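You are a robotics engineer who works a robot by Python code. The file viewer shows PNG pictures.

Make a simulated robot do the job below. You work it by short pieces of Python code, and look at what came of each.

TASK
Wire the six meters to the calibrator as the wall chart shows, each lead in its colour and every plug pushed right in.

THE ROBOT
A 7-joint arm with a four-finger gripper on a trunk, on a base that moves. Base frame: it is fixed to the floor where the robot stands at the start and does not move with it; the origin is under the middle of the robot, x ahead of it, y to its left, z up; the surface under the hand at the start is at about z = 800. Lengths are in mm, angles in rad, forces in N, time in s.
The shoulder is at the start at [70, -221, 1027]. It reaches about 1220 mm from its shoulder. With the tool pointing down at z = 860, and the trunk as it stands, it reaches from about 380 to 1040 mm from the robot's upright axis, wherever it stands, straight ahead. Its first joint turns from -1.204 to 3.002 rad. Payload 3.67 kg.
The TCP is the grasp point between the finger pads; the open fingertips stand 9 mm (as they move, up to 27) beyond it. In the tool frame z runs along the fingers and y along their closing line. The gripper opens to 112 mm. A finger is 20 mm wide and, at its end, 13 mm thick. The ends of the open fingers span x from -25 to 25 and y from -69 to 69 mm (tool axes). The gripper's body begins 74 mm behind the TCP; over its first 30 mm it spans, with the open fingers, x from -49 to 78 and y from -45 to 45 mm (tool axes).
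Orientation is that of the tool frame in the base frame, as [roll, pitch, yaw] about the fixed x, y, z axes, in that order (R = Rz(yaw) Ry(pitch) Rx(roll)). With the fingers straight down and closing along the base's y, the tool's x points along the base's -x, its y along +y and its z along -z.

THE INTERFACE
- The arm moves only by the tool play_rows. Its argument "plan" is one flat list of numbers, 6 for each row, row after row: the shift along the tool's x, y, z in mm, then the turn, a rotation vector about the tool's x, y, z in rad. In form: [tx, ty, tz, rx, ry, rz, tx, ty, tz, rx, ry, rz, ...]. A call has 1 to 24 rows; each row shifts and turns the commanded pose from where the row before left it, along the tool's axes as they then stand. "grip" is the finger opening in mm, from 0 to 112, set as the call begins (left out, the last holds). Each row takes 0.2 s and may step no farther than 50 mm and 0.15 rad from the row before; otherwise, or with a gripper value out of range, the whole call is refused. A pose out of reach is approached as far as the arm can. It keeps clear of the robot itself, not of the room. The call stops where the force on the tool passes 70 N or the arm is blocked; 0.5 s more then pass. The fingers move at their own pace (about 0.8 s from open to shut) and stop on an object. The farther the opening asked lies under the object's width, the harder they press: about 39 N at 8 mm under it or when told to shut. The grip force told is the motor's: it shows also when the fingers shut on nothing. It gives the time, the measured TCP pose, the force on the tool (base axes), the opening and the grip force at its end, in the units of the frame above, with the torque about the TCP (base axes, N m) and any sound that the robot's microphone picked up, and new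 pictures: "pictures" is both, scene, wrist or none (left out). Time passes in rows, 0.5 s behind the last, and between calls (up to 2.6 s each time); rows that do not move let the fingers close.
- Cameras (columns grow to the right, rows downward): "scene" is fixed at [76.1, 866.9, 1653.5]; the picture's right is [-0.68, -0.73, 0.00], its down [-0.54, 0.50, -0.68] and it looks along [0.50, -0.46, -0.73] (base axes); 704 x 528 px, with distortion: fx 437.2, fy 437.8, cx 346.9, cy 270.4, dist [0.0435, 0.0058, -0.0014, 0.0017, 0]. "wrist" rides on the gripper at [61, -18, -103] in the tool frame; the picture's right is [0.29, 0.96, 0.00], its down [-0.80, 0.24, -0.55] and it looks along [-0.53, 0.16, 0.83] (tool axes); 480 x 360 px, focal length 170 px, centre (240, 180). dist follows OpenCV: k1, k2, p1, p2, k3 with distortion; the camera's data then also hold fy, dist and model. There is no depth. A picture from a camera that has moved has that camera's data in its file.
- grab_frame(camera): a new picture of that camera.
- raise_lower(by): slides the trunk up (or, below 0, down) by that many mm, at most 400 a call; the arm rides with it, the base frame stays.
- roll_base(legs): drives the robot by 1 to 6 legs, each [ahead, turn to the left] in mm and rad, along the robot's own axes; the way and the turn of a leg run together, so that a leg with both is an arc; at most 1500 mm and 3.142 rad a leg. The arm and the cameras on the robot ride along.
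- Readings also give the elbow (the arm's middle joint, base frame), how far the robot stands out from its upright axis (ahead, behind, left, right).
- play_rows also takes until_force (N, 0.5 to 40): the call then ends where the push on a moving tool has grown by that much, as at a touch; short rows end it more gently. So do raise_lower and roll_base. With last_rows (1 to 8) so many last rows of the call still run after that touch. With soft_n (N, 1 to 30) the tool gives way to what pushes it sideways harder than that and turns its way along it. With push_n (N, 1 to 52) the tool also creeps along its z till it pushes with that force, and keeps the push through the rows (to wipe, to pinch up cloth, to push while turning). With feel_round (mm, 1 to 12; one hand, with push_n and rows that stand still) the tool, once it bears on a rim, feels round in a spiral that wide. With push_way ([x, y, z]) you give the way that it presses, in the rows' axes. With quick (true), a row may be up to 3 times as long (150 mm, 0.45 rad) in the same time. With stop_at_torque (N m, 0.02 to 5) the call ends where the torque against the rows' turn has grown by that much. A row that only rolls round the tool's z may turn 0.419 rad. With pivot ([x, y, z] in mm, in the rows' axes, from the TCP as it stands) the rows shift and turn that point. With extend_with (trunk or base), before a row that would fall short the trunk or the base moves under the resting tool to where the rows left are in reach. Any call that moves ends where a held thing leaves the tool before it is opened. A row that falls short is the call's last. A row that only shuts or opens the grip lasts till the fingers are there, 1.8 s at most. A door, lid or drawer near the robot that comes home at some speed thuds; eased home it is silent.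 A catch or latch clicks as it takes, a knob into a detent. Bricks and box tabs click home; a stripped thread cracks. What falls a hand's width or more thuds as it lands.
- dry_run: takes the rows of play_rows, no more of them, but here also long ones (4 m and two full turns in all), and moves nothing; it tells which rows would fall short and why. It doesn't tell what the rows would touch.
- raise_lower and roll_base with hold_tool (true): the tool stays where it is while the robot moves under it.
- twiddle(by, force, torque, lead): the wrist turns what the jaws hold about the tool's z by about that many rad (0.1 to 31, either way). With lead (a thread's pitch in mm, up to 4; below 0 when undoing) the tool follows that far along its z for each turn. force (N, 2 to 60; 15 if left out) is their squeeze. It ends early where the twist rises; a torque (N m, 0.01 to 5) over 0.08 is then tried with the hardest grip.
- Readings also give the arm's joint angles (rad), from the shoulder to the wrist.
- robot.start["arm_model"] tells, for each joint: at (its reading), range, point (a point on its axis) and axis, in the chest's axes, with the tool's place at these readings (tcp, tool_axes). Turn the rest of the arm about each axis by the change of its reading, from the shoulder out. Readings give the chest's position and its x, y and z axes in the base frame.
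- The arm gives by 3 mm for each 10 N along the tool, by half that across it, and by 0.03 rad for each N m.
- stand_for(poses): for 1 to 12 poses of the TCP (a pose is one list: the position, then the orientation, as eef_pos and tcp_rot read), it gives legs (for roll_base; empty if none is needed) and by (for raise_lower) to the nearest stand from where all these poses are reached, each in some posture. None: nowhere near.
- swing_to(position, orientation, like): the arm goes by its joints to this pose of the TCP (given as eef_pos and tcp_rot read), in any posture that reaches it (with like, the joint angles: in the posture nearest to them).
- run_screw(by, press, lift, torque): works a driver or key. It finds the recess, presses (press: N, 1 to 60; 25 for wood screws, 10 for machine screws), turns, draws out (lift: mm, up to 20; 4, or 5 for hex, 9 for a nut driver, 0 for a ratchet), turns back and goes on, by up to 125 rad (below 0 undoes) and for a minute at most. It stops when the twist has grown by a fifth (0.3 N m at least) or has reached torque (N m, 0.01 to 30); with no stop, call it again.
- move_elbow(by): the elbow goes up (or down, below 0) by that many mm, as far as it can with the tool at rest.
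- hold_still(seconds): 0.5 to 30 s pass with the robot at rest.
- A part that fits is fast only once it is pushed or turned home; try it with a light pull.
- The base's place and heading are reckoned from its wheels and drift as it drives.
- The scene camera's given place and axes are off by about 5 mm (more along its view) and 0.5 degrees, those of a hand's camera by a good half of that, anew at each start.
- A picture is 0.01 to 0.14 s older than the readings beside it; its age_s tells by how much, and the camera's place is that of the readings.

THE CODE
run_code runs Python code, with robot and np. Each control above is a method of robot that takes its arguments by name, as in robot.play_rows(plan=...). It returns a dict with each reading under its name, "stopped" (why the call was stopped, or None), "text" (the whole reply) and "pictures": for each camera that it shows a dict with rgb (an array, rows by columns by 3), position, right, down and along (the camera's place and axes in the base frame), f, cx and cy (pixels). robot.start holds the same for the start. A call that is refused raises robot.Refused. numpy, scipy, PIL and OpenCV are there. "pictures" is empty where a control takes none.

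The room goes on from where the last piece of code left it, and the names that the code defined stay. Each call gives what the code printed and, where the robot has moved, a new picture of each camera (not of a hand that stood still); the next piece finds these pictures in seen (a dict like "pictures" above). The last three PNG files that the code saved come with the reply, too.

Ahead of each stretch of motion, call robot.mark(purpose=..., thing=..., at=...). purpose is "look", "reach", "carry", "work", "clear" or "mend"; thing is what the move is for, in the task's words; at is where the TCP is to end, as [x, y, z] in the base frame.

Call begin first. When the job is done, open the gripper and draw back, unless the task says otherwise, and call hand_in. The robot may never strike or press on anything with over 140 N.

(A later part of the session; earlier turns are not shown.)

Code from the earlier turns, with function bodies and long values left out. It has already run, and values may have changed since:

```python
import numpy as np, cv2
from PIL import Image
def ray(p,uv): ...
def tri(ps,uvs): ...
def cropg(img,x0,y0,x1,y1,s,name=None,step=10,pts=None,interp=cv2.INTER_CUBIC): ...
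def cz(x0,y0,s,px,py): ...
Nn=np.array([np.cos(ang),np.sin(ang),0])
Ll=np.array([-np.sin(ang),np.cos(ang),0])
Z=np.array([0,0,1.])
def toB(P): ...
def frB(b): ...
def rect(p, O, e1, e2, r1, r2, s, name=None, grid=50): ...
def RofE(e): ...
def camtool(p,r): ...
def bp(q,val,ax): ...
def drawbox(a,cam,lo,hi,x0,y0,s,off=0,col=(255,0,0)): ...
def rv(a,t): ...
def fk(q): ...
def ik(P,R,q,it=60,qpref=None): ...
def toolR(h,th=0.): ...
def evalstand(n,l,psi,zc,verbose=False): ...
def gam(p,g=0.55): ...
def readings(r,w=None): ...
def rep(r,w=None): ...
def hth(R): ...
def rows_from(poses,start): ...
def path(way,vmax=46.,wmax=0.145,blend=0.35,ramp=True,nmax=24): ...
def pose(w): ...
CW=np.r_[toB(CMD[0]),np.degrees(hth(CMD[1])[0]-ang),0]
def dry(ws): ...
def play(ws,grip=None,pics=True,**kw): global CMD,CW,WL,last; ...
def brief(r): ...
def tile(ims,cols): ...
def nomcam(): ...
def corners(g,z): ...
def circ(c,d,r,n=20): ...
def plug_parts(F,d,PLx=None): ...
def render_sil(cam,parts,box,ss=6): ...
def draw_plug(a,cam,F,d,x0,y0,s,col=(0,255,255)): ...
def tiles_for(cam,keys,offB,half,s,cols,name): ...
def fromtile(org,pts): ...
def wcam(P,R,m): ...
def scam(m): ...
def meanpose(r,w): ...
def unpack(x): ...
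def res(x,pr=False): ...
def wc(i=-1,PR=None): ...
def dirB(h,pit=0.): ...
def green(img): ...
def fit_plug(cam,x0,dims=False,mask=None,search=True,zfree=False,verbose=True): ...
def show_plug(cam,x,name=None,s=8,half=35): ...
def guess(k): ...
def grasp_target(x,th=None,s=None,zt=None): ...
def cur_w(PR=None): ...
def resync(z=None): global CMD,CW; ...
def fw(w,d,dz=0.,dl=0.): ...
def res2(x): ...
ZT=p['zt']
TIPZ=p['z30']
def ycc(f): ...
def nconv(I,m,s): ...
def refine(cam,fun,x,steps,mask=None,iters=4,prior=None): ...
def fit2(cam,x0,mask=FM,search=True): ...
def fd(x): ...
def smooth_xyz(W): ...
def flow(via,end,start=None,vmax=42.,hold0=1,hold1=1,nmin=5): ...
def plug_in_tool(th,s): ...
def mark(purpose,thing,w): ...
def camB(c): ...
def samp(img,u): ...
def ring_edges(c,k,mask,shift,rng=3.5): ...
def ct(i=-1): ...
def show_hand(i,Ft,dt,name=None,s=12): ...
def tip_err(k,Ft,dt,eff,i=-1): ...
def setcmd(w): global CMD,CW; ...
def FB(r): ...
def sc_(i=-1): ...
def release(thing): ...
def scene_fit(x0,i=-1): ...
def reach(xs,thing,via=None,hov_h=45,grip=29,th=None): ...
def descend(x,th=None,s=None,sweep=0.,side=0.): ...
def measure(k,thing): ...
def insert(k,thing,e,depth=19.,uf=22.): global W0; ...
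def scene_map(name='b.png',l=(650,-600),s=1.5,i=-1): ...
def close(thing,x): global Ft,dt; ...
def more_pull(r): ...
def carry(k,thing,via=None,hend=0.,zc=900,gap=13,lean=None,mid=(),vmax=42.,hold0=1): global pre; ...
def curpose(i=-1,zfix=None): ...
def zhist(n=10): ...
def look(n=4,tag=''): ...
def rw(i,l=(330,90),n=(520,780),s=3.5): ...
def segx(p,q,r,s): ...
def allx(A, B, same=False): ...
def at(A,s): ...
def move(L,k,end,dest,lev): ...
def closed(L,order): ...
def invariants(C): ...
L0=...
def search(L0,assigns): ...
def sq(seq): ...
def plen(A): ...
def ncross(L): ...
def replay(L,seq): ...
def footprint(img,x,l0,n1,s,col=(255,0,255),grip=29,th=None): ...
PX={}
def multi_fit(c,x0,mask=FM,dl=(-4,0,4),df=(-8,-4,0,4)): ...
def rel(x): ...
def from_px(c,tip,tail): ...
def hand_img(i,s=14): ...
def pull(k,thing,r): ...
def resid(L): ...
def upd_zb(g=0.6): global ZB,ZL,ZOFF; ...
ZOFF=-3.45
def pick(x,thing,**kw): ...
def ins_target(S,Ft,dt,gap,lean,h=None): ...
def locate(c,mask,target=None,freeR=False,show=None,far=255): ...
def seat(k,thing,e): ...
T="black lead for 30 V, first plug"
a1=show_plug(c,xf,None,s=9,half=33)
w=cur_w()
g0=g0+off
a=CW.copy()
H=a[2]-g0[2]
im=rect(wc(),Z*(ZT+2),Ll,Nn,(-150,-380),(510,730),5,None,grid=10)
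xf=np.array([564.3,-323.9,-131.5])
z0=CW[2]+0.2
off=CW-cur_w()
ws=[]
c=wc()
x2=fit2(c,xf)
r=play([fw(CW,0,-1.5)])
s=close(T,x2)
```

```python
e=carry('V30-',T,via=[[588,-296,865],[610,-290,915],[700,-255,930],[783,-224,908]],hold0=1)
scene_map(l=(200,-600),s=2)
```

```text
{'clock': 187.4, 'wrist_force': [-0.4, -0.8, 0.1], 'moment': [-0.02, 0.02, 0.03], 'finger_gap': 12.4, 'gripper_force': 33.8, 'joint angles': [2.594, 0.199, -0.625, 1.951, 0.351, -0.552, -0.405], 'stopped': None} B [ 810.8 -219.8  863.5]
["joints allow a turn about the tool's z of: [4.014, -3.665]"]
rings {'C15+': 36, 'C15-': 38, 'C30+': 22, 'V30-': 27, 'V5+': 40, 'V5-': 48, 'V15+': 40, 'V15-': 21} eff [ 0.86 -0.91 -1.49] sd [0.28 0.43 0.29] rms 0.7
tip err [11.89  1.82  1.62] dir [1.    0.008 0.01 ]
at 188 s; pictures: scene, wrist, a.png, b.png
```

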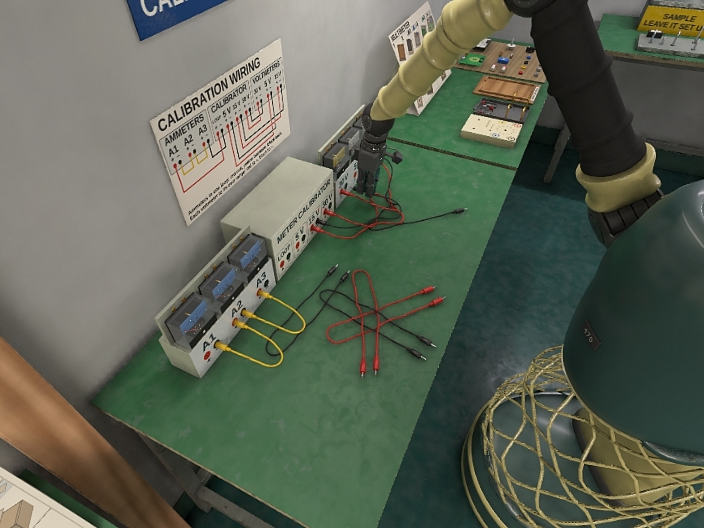

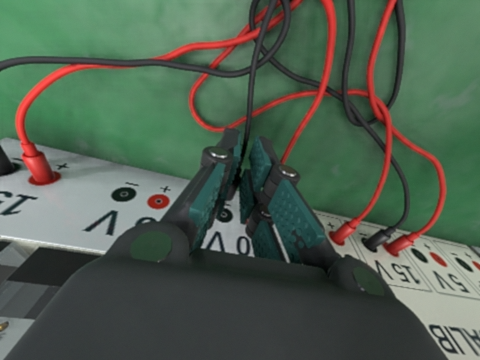

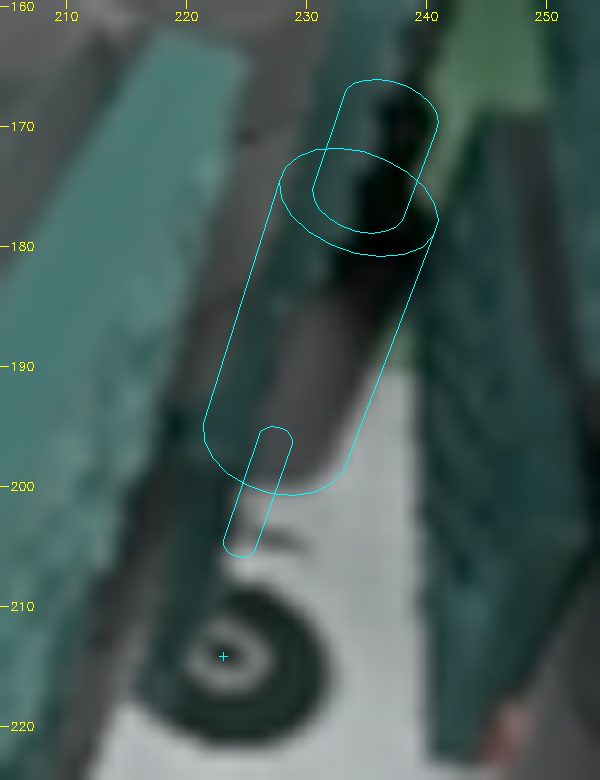

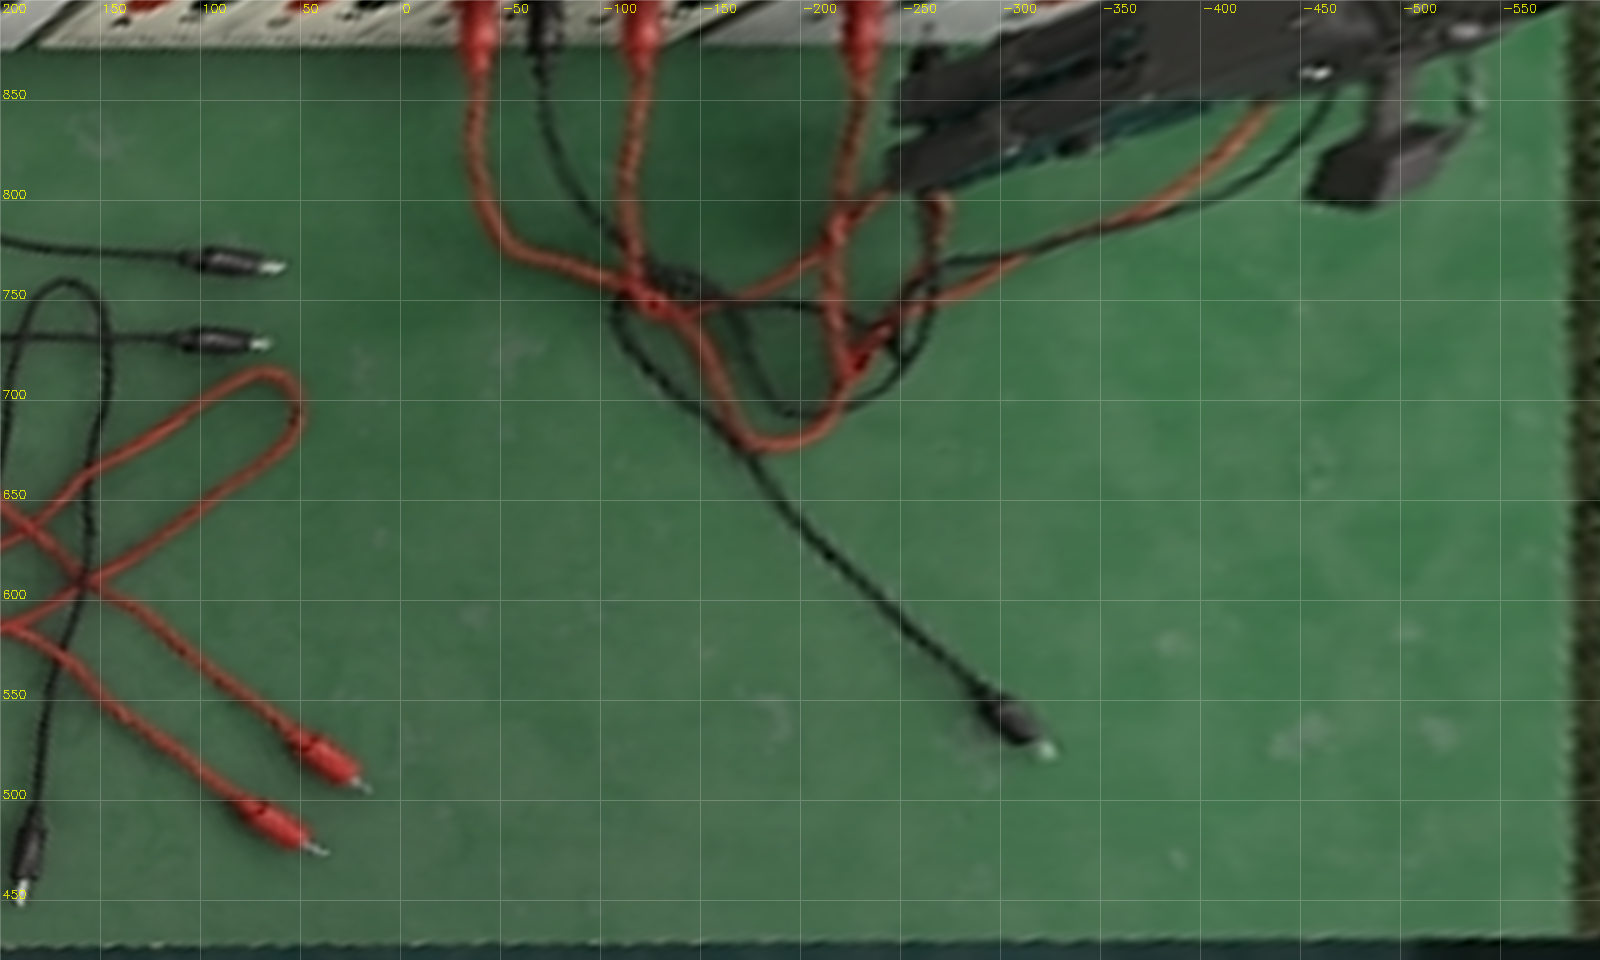

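```python
ok=seat('V30-',T,e)
print(ok)
if ok:
    release(T); look(4,'released')
    T="black lead for 30 V, second plug"
    xs_=scene_fit([532,-315,-128]); xs_=xs_+np.array([-2,2,0])
    xp=reach(xs_,T,via=[[760,-228,930],[600,-275,915]],grip=29)
```

```text
push (array([-17.6,   1.7,   1.8]), array([0.01, 0.33, 0.08])) heard ['heard: snap']
depth [15.4 -0.5  4.1  0.3 -0.8]
pull (array([ 1.7,  0.4, -0.3]), array([-0.03, -0.01,  0.03])) []
rings {'C15+': 32, 'C15-': 41, 'C30+': 40, 'C30-': 21, 'V5+': 48, 'V5-': 48, 'V15+': 39} eff [ 1.2  -0.48 -1.  ] sd [0.24 0.38 0.24] rms 0.63
seated [-13.62  -0.93  -0.35]
pull more (array([ 3.7,  0.1, -2. ]), array([ 0.02, -0.02,  0.  ]))
True
plug [ 529.77 -308.86 -136.47] 0.089
{'clock': 196.5, 'wrist_force': [0.3, -0.1, 0.7], 'moment': [0.02, 0.02, 0.01], 'finger_gap': 29.2, 'gripper_force': 0.1, 'joint angles': [2.37, -0.234, -1.124, 2.412, 0.995, -0.855, 1.14], 'stopped': None} B [ 561.2 -279.3  879.1]
["joints allow a turn about the tool's z of: [2.094, -5.236]"]
plug [ 531.02 -310.07 -134.48] 0.049
corr [ -1.3  -0.4 -50.1   2.1  -0. ]
at 197 s; pictures: scene, wrist, c.png, a.png
```

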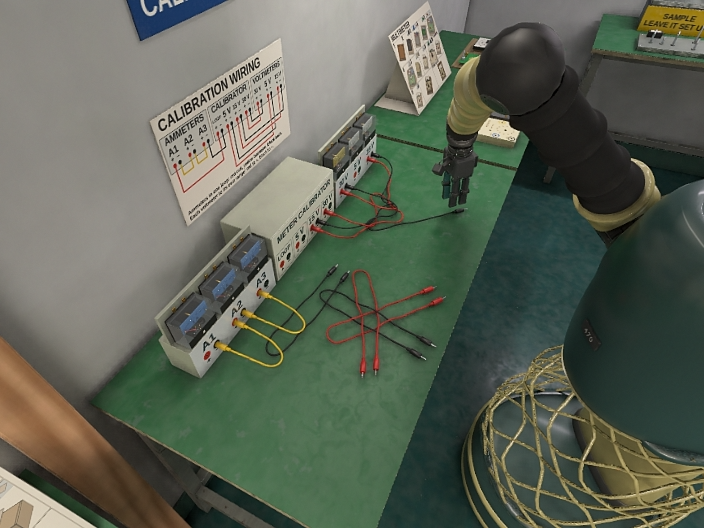

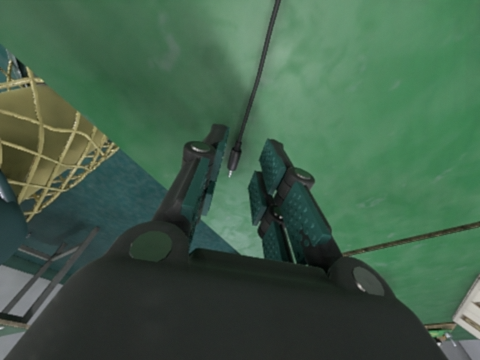

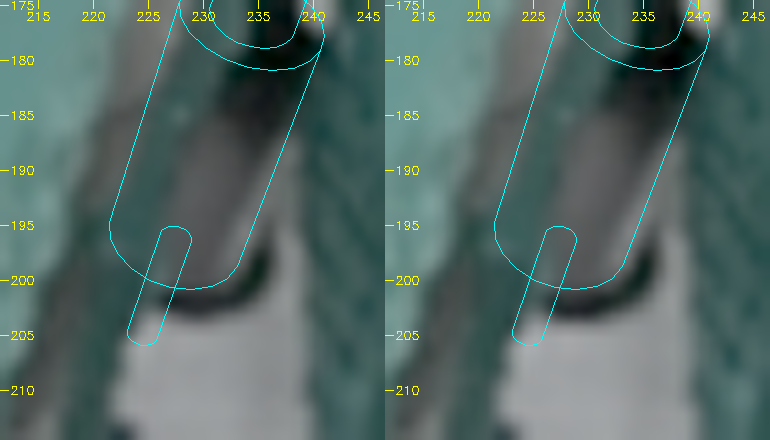

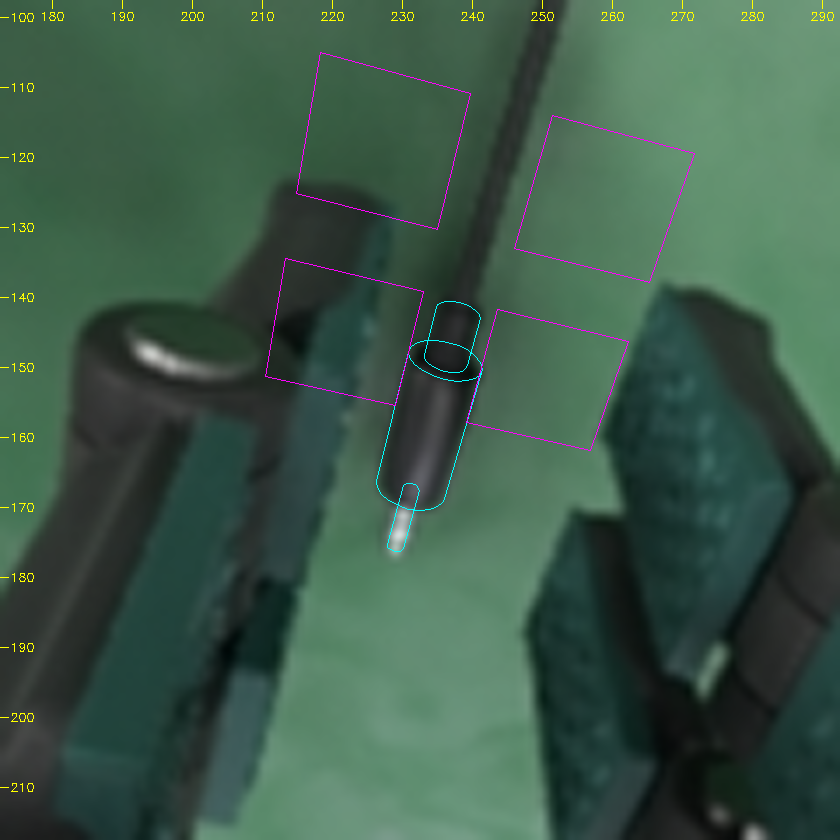

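```python
s=pick(xp,T,s=15.3); print(s)
if s:
    e=carry('C30-',T,via=[[562,-276,865],[590,-250,915],[690,-160,935],[783,-117,908]],hold0=1)
    scene_map(l=(200,-600),s=2)
```

```text
down F (array([-1.6,  1.2,  7.3]), array([ 0.12, -0.1 ,  0.05])) z 829.3 cmd [ 557.5 -277.7  823.8 -134.3    5.5]
plug [ 530.5  -309.84 -134.22] 0.052
s 14.47 lat 1.14 dh 0.1
closed 12.5 29.9 (array([0.2, 0.8, 4.1]), array([ 0.03, -0.06,  0.02]))
14.471574438962424
{'clock': 203.5, 'wrist_force': [0.0, -1.0, -0.5], 'moment': [0.01, 0.0, 0.0], 'finger_gap': 12.5, 'gripper_force': 29.5, 'joint angles': [2.571, 0.103, -0.478, 1.951, 0.319, -0.55, -0.211], 'stopped': None} B [ 813.2 -113.7  863.1]
["joints allow a turn about the tool's z of: [3.84, -4.014]"]
rings {'L-': 48, 'C5+': 48, 'C5-': 48, 'C30-': 25, 'V30+': 37, 'V30-': 40, 'V5+': 48} eff [ 0.64 -1.11 -1.58] sd [0.29 0.42 0.32] rms 0.55
tip err [10.23  0.48  1.15] dir [1.    0.011 0.01 ]
at 203 s; pictures: scene, wrist, c.png, a.png, b.png
```

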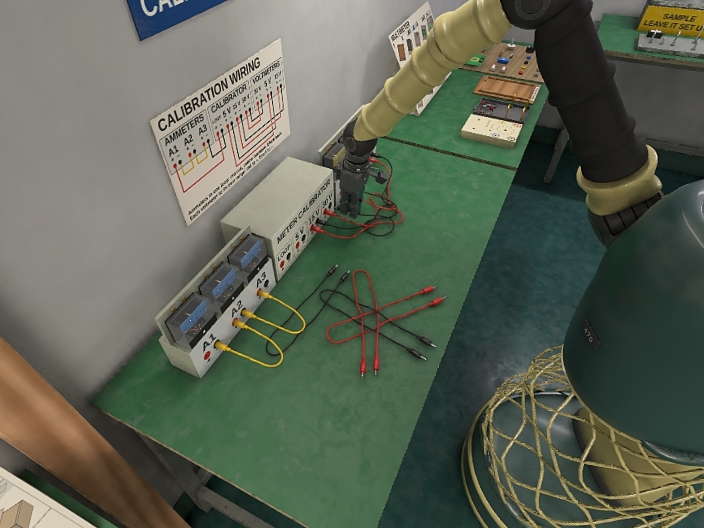

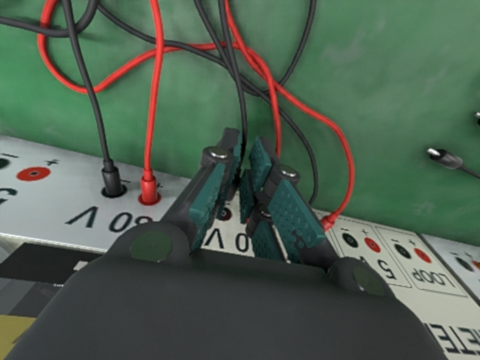

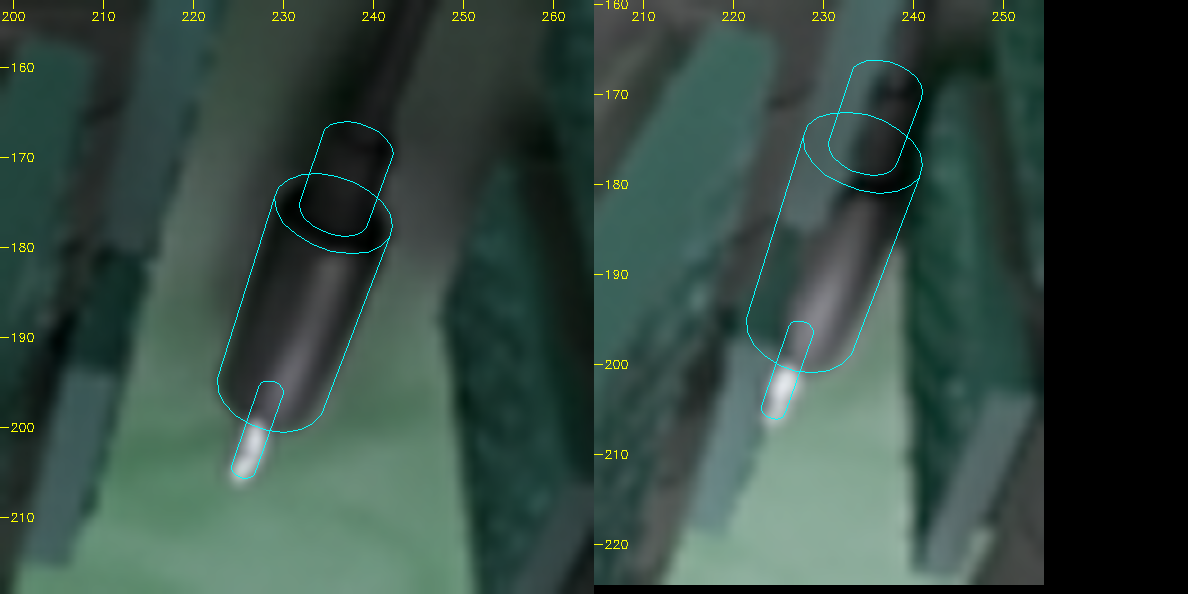

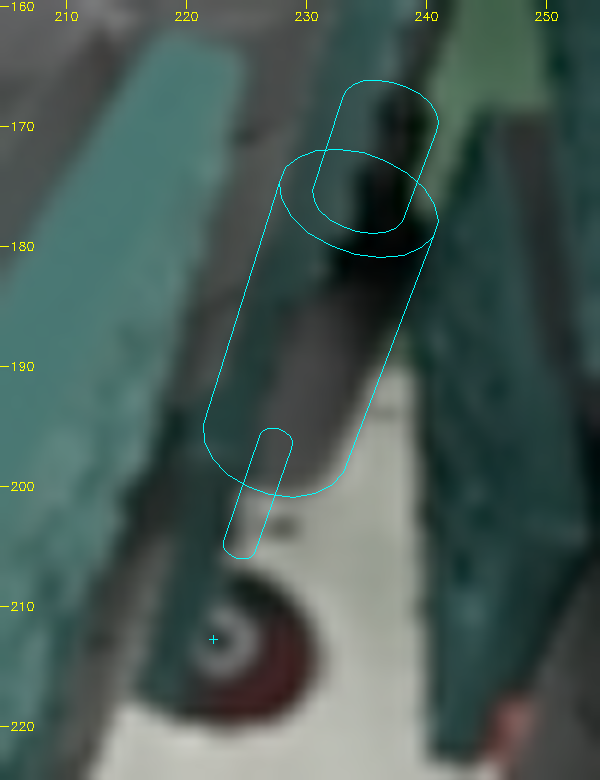

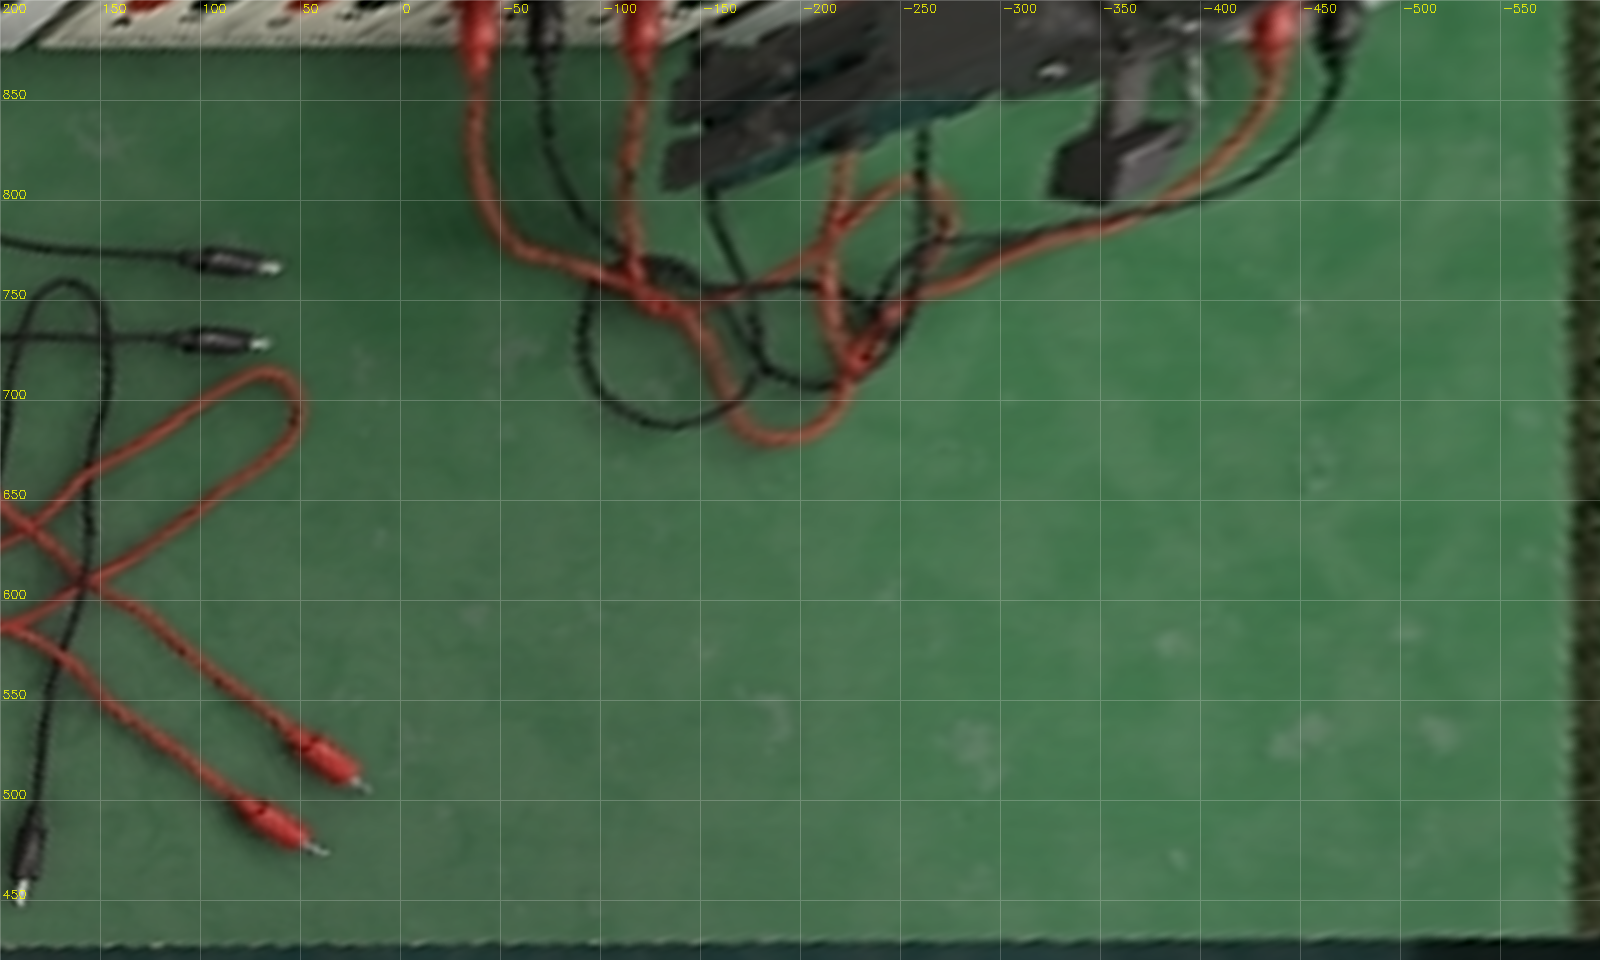

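```python
ok=seat('C30-',T,e)
print(ok)
if ok:
    release(T); look(4,'released')
scene_map(l=(520,-280),s=2)
```

```text
push (array([-12.3,   2.1,  -0.1]), array([0.07, 0.26, 0.08])) heard ['heard: snap']
depth [17.1 -0.1  3.3  0.3 -0.8]
pull (array([ 1.4, -0.6, -3.2]), array([-0.03,  0.1 ,  0.02])) []
rings {'L-': 41, 'C5+': 46, 'C5-': 45, 'C15+': 20, 'V30+': 39, 'V30-': 40, 'V5+': 37} eff [ 1.49 -1.13 -0.64] sd [0.22 0.42 0.22] rms 0.56
seated [-13.41   0.15  -0.28]
pull more (array([ 2.9, -0.1, -2.4]), array([-0.01,  0.08,  0.  ]))
True
at 208 s; pictures: scene, wrist, c.png, b.png
```

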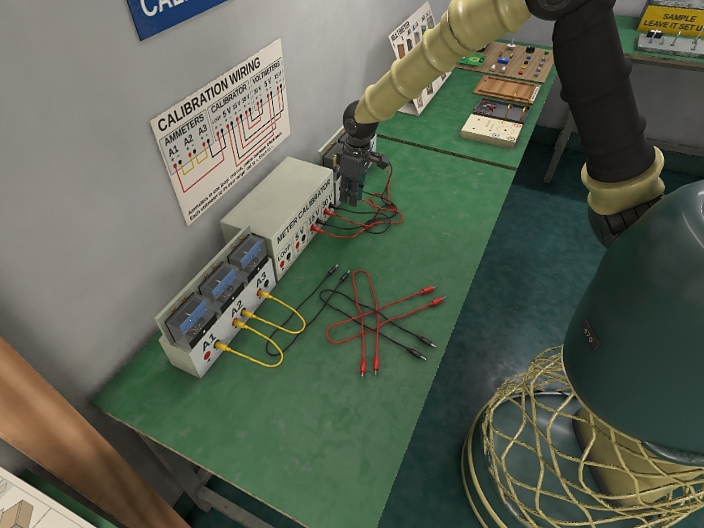

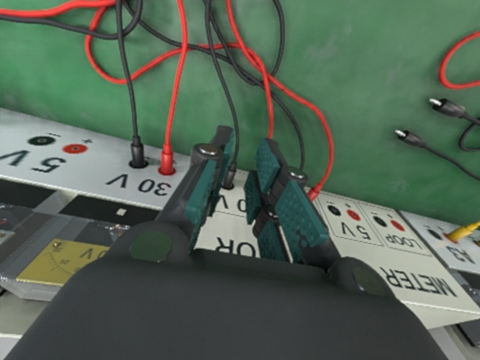

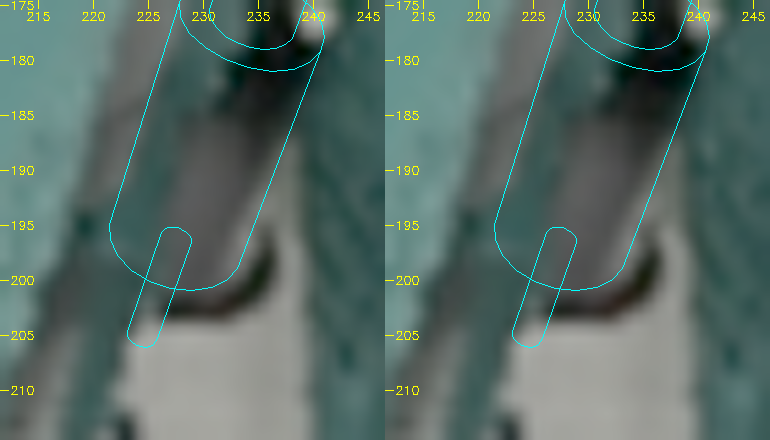

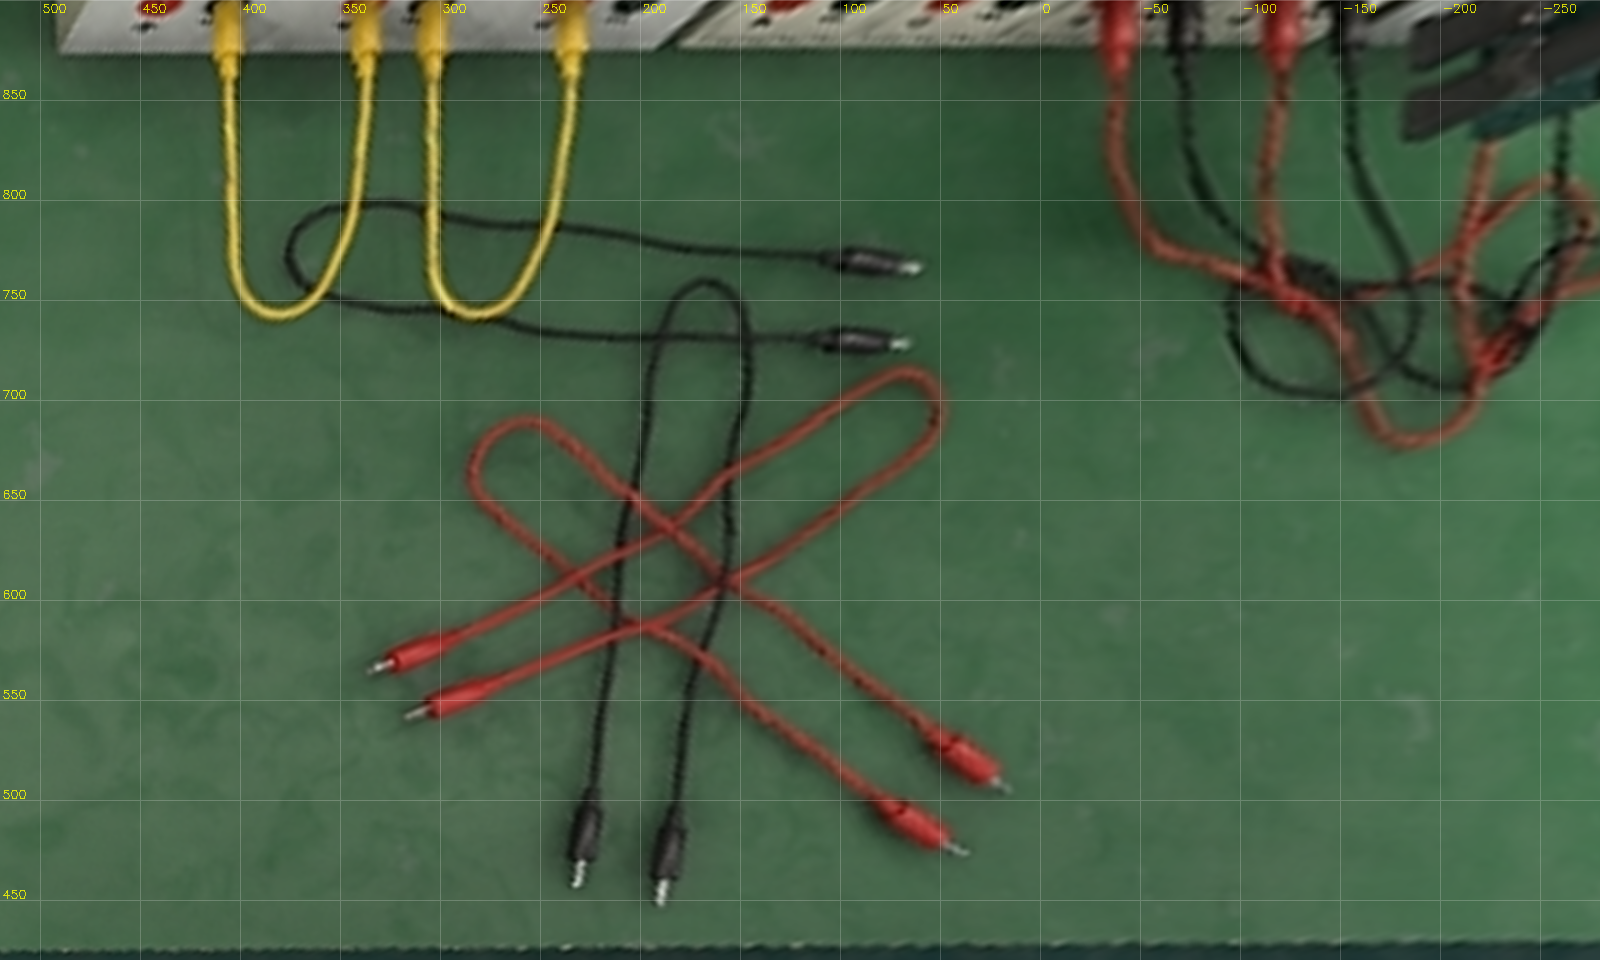

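```python
for k,v in L0.items(): print(k,np.round(np.array(v),1).tolist())
ims=[rect(wc(i),Z*(ZT+3),Ll,Nn,(380,0),(430,800),1.9) for i in (10,17,25,33)]
Image.fromarray(tile(ims,2)).save('a.png')
```

```text
R1 [[578.0, 292.0, 1.0], [612.5, 232.0, 2.0], [621.0, 209.0, 2.0], [634.0, 188.0, 0.0], [662.3, 157.5, 2.0], [700.0, 100.0, 1.0], [714.0, 70.0, 1.0], [700.0, 49.0, 1.0], [675.0, 60.0, 1.0], [640.0, 105.0, 1.0], [613.0, 152.0, 1.0], [607.0, 161.0, 1.0], [586.4, 197.0, 2.0], [578.0, 214.0, 2.0], [557.0, 270.0, 1.0]]
R2 [[497.0, 85.0, 1.0], [545.0, 135.0, 1.0], [569.0, 170.0, 2.0], [585.0, 197.0, 0.0], [596.0, 212.0, 0.0], [610.0, 235.0, 0.0], [650.0, 283.0, 1.0], [675.0, 283.0, 1.0], [689.0, 258.0, 1.0], [675.0, 232.0, 1.0], [650.5, 203.5, 2.0], [636.0, 187.0, 2.0], [615.0, 160.0, 0.0], [608.0, 151.0, 0.0], [590.0, 122.0, 1.0], [537.0, 58.0, 1.0]]
K2 [[508.0, 223.0, 1.0], [575.0, 215.0, 0.5], [597.0, 212.3, 1.0], [620.0, 209.4, 0.5], [650.0, 203.0, 0.5], [700.0, 196.0, 1.0], [745.0, 186.0, 1.0], [759.0, 167.0, 1.0], [745.0, 150.0, 1.0], [700.0, 148.0, 1.0], [662.0, 157.0, 0.0], [615.0, 159.0, 2.0], [605.0, 160.5, 2.0], [570.0, 170.5, 0.0], [497.0, 183.0, 1.0]]
at 208 s; pictures: a.png
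```

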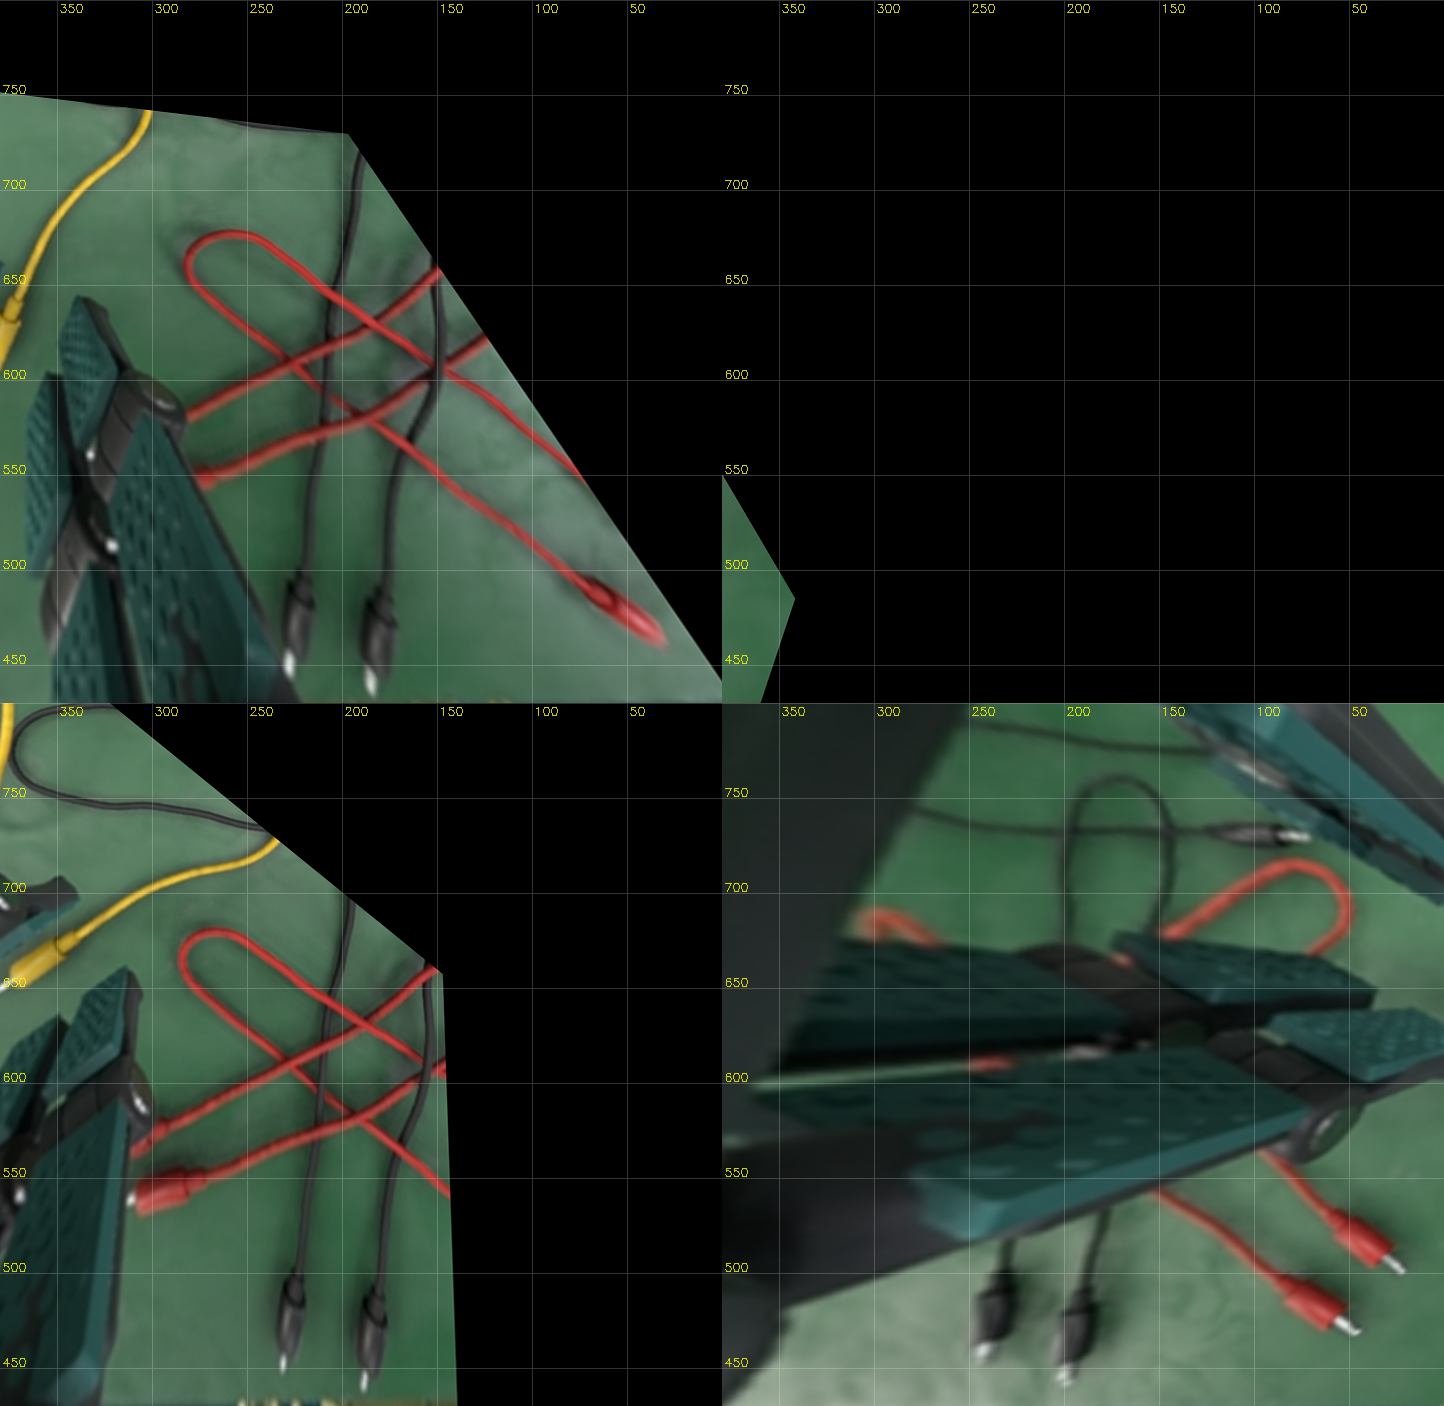

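```python
T="black lead for 5 V, first plug"
print(PX['K1a'],PX['K1b'])
xs_=np.array([766.6,74.7,-96.])
xp=reach(xs_,T,via=[[780,-70,925],[770,70,915]],grip=25)
rect(wc(),Z*(ZT+3),Ll,Nn,(260,0),(620,860),4,'b.png',grid=20)
```

```text
[766.58482194  74.69840196 -96.02710195] [728.24083399  81.2892221  -93.03861791]
{'clock': 213.2, 'wrist_force': [0.3, -0.2, 0.3], 'moment': [-0.01, -0.03, -0.02], 'finger_gap': 25.3, 'gripper_force': 0.1, 'joint angles': [2.505, -0.162, -0.23, 1.808, 0.258, -0.799, 1.908], 'stopped': None} B [771.8 115.6 877.2]
["joints allow a turn about the tool's z of: [0.349, -5.934]"]
plug [765.69  75.86 -96.46] 0.099
corr [ -1.    2.4 -48.1  -0.3  -0. ]
at 213 s; pictures: scene, wrist, a.png, b.png
```

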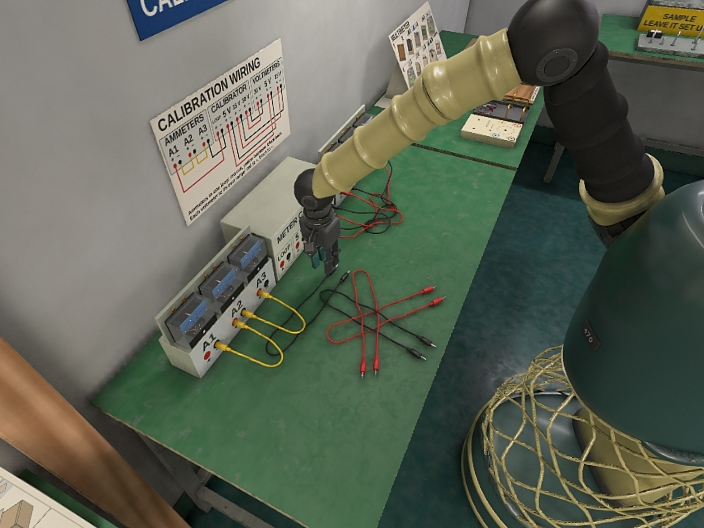

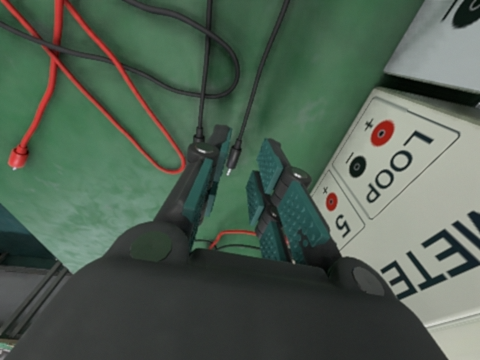

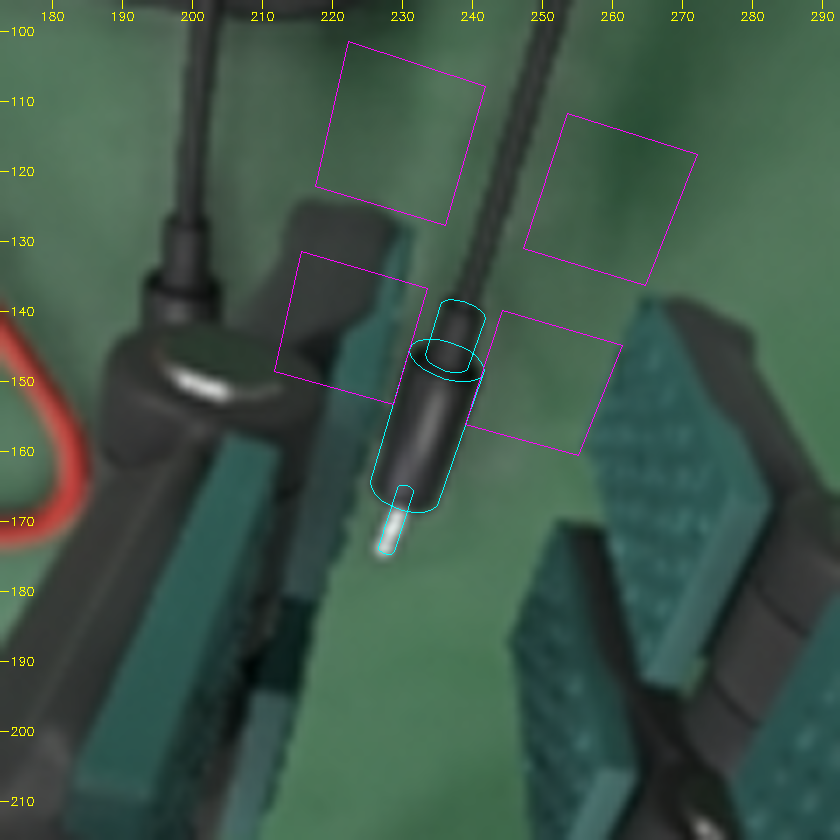

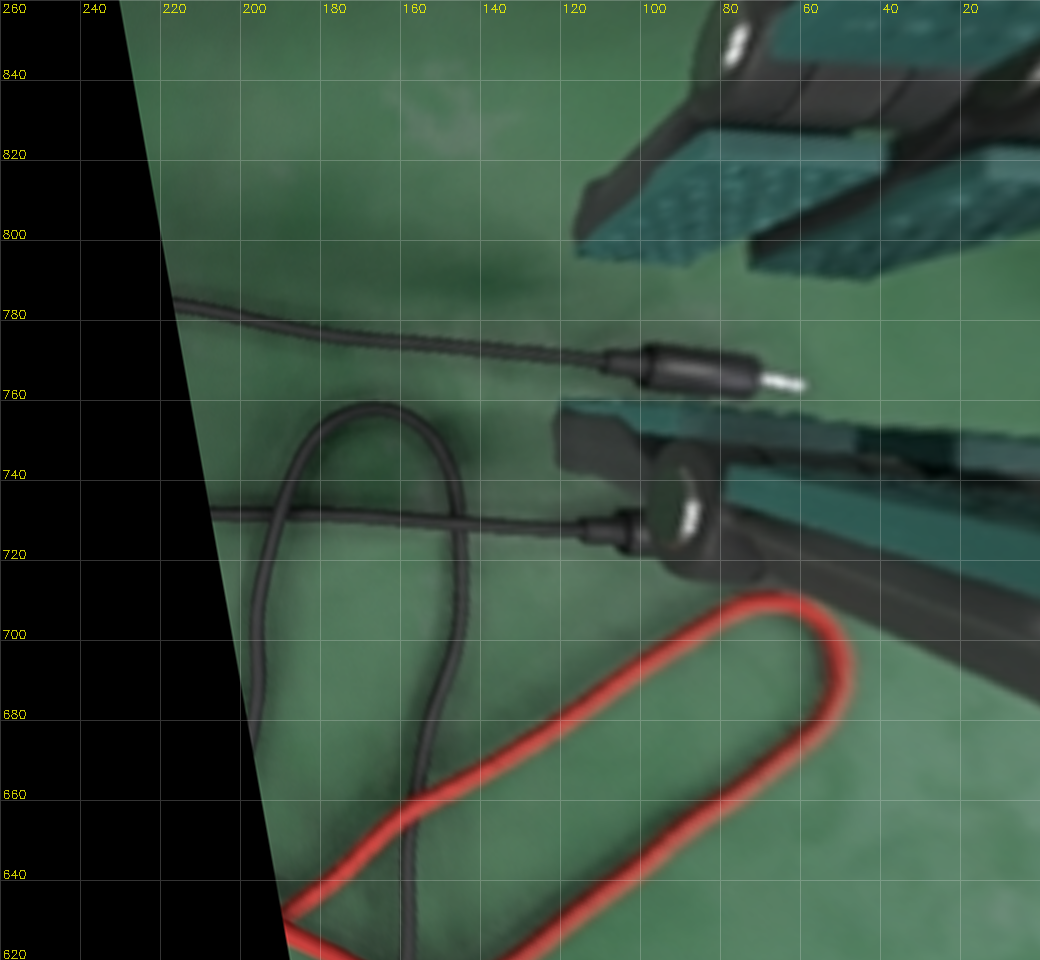

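```python
s=pick(xp,T,s=15.0); print(s)
if s:
    e=carry('C5-',T,via=[[768,102,855],[768,62,880],[788,45,872]],hold0=1)
    scene_map(l=(520,-280),s=2)
```

```text
down F (array([ 0.9, -0.2,  0.8]), array([-0.01, -0.02, -0.01])) z 829.6 cmd [770.1 119.4 825.6 -96.3   5.5]
plug [766.01  75.6  -96.71] 0.06
s 14.99 lat -0.87 dh -0.6
closed 12.4 33.0 (array([ 0.4, -0.9,  0. ]), array([-0.01, -0.01, -0.01]))
14.994288287657236
{'clock': 219.1, 'wrist_force': [0.1, 0.0, 0.4], 'moment': [0.02, -0.02, -0.05], 'finger_gap': 12.4, 'gripper_force': 33.2, 'joint angles': [2.574, 0.286, -0.03, 1.876, -0.454, -0.62, 0.682], 'stopped': None} B [810.3  42.7 863.7]
["joints allow a turn about the tool's z of: [3.142, -4.189]"]
rings {'A3+': 32, 'A3-': 48, 'C5-': 27, 'C15-': 39, 'C30+': 39, 'C30-': 40} eff [ 1.38 -0.14 -1.44] sd [0.27 0.48 0.28] rms 0.52
tip err [10.24  1.45  0.83] dir [1.    0.005 0.008]
at 219 s; pictures: scene, wrist, c.png, a.png, b.png
```

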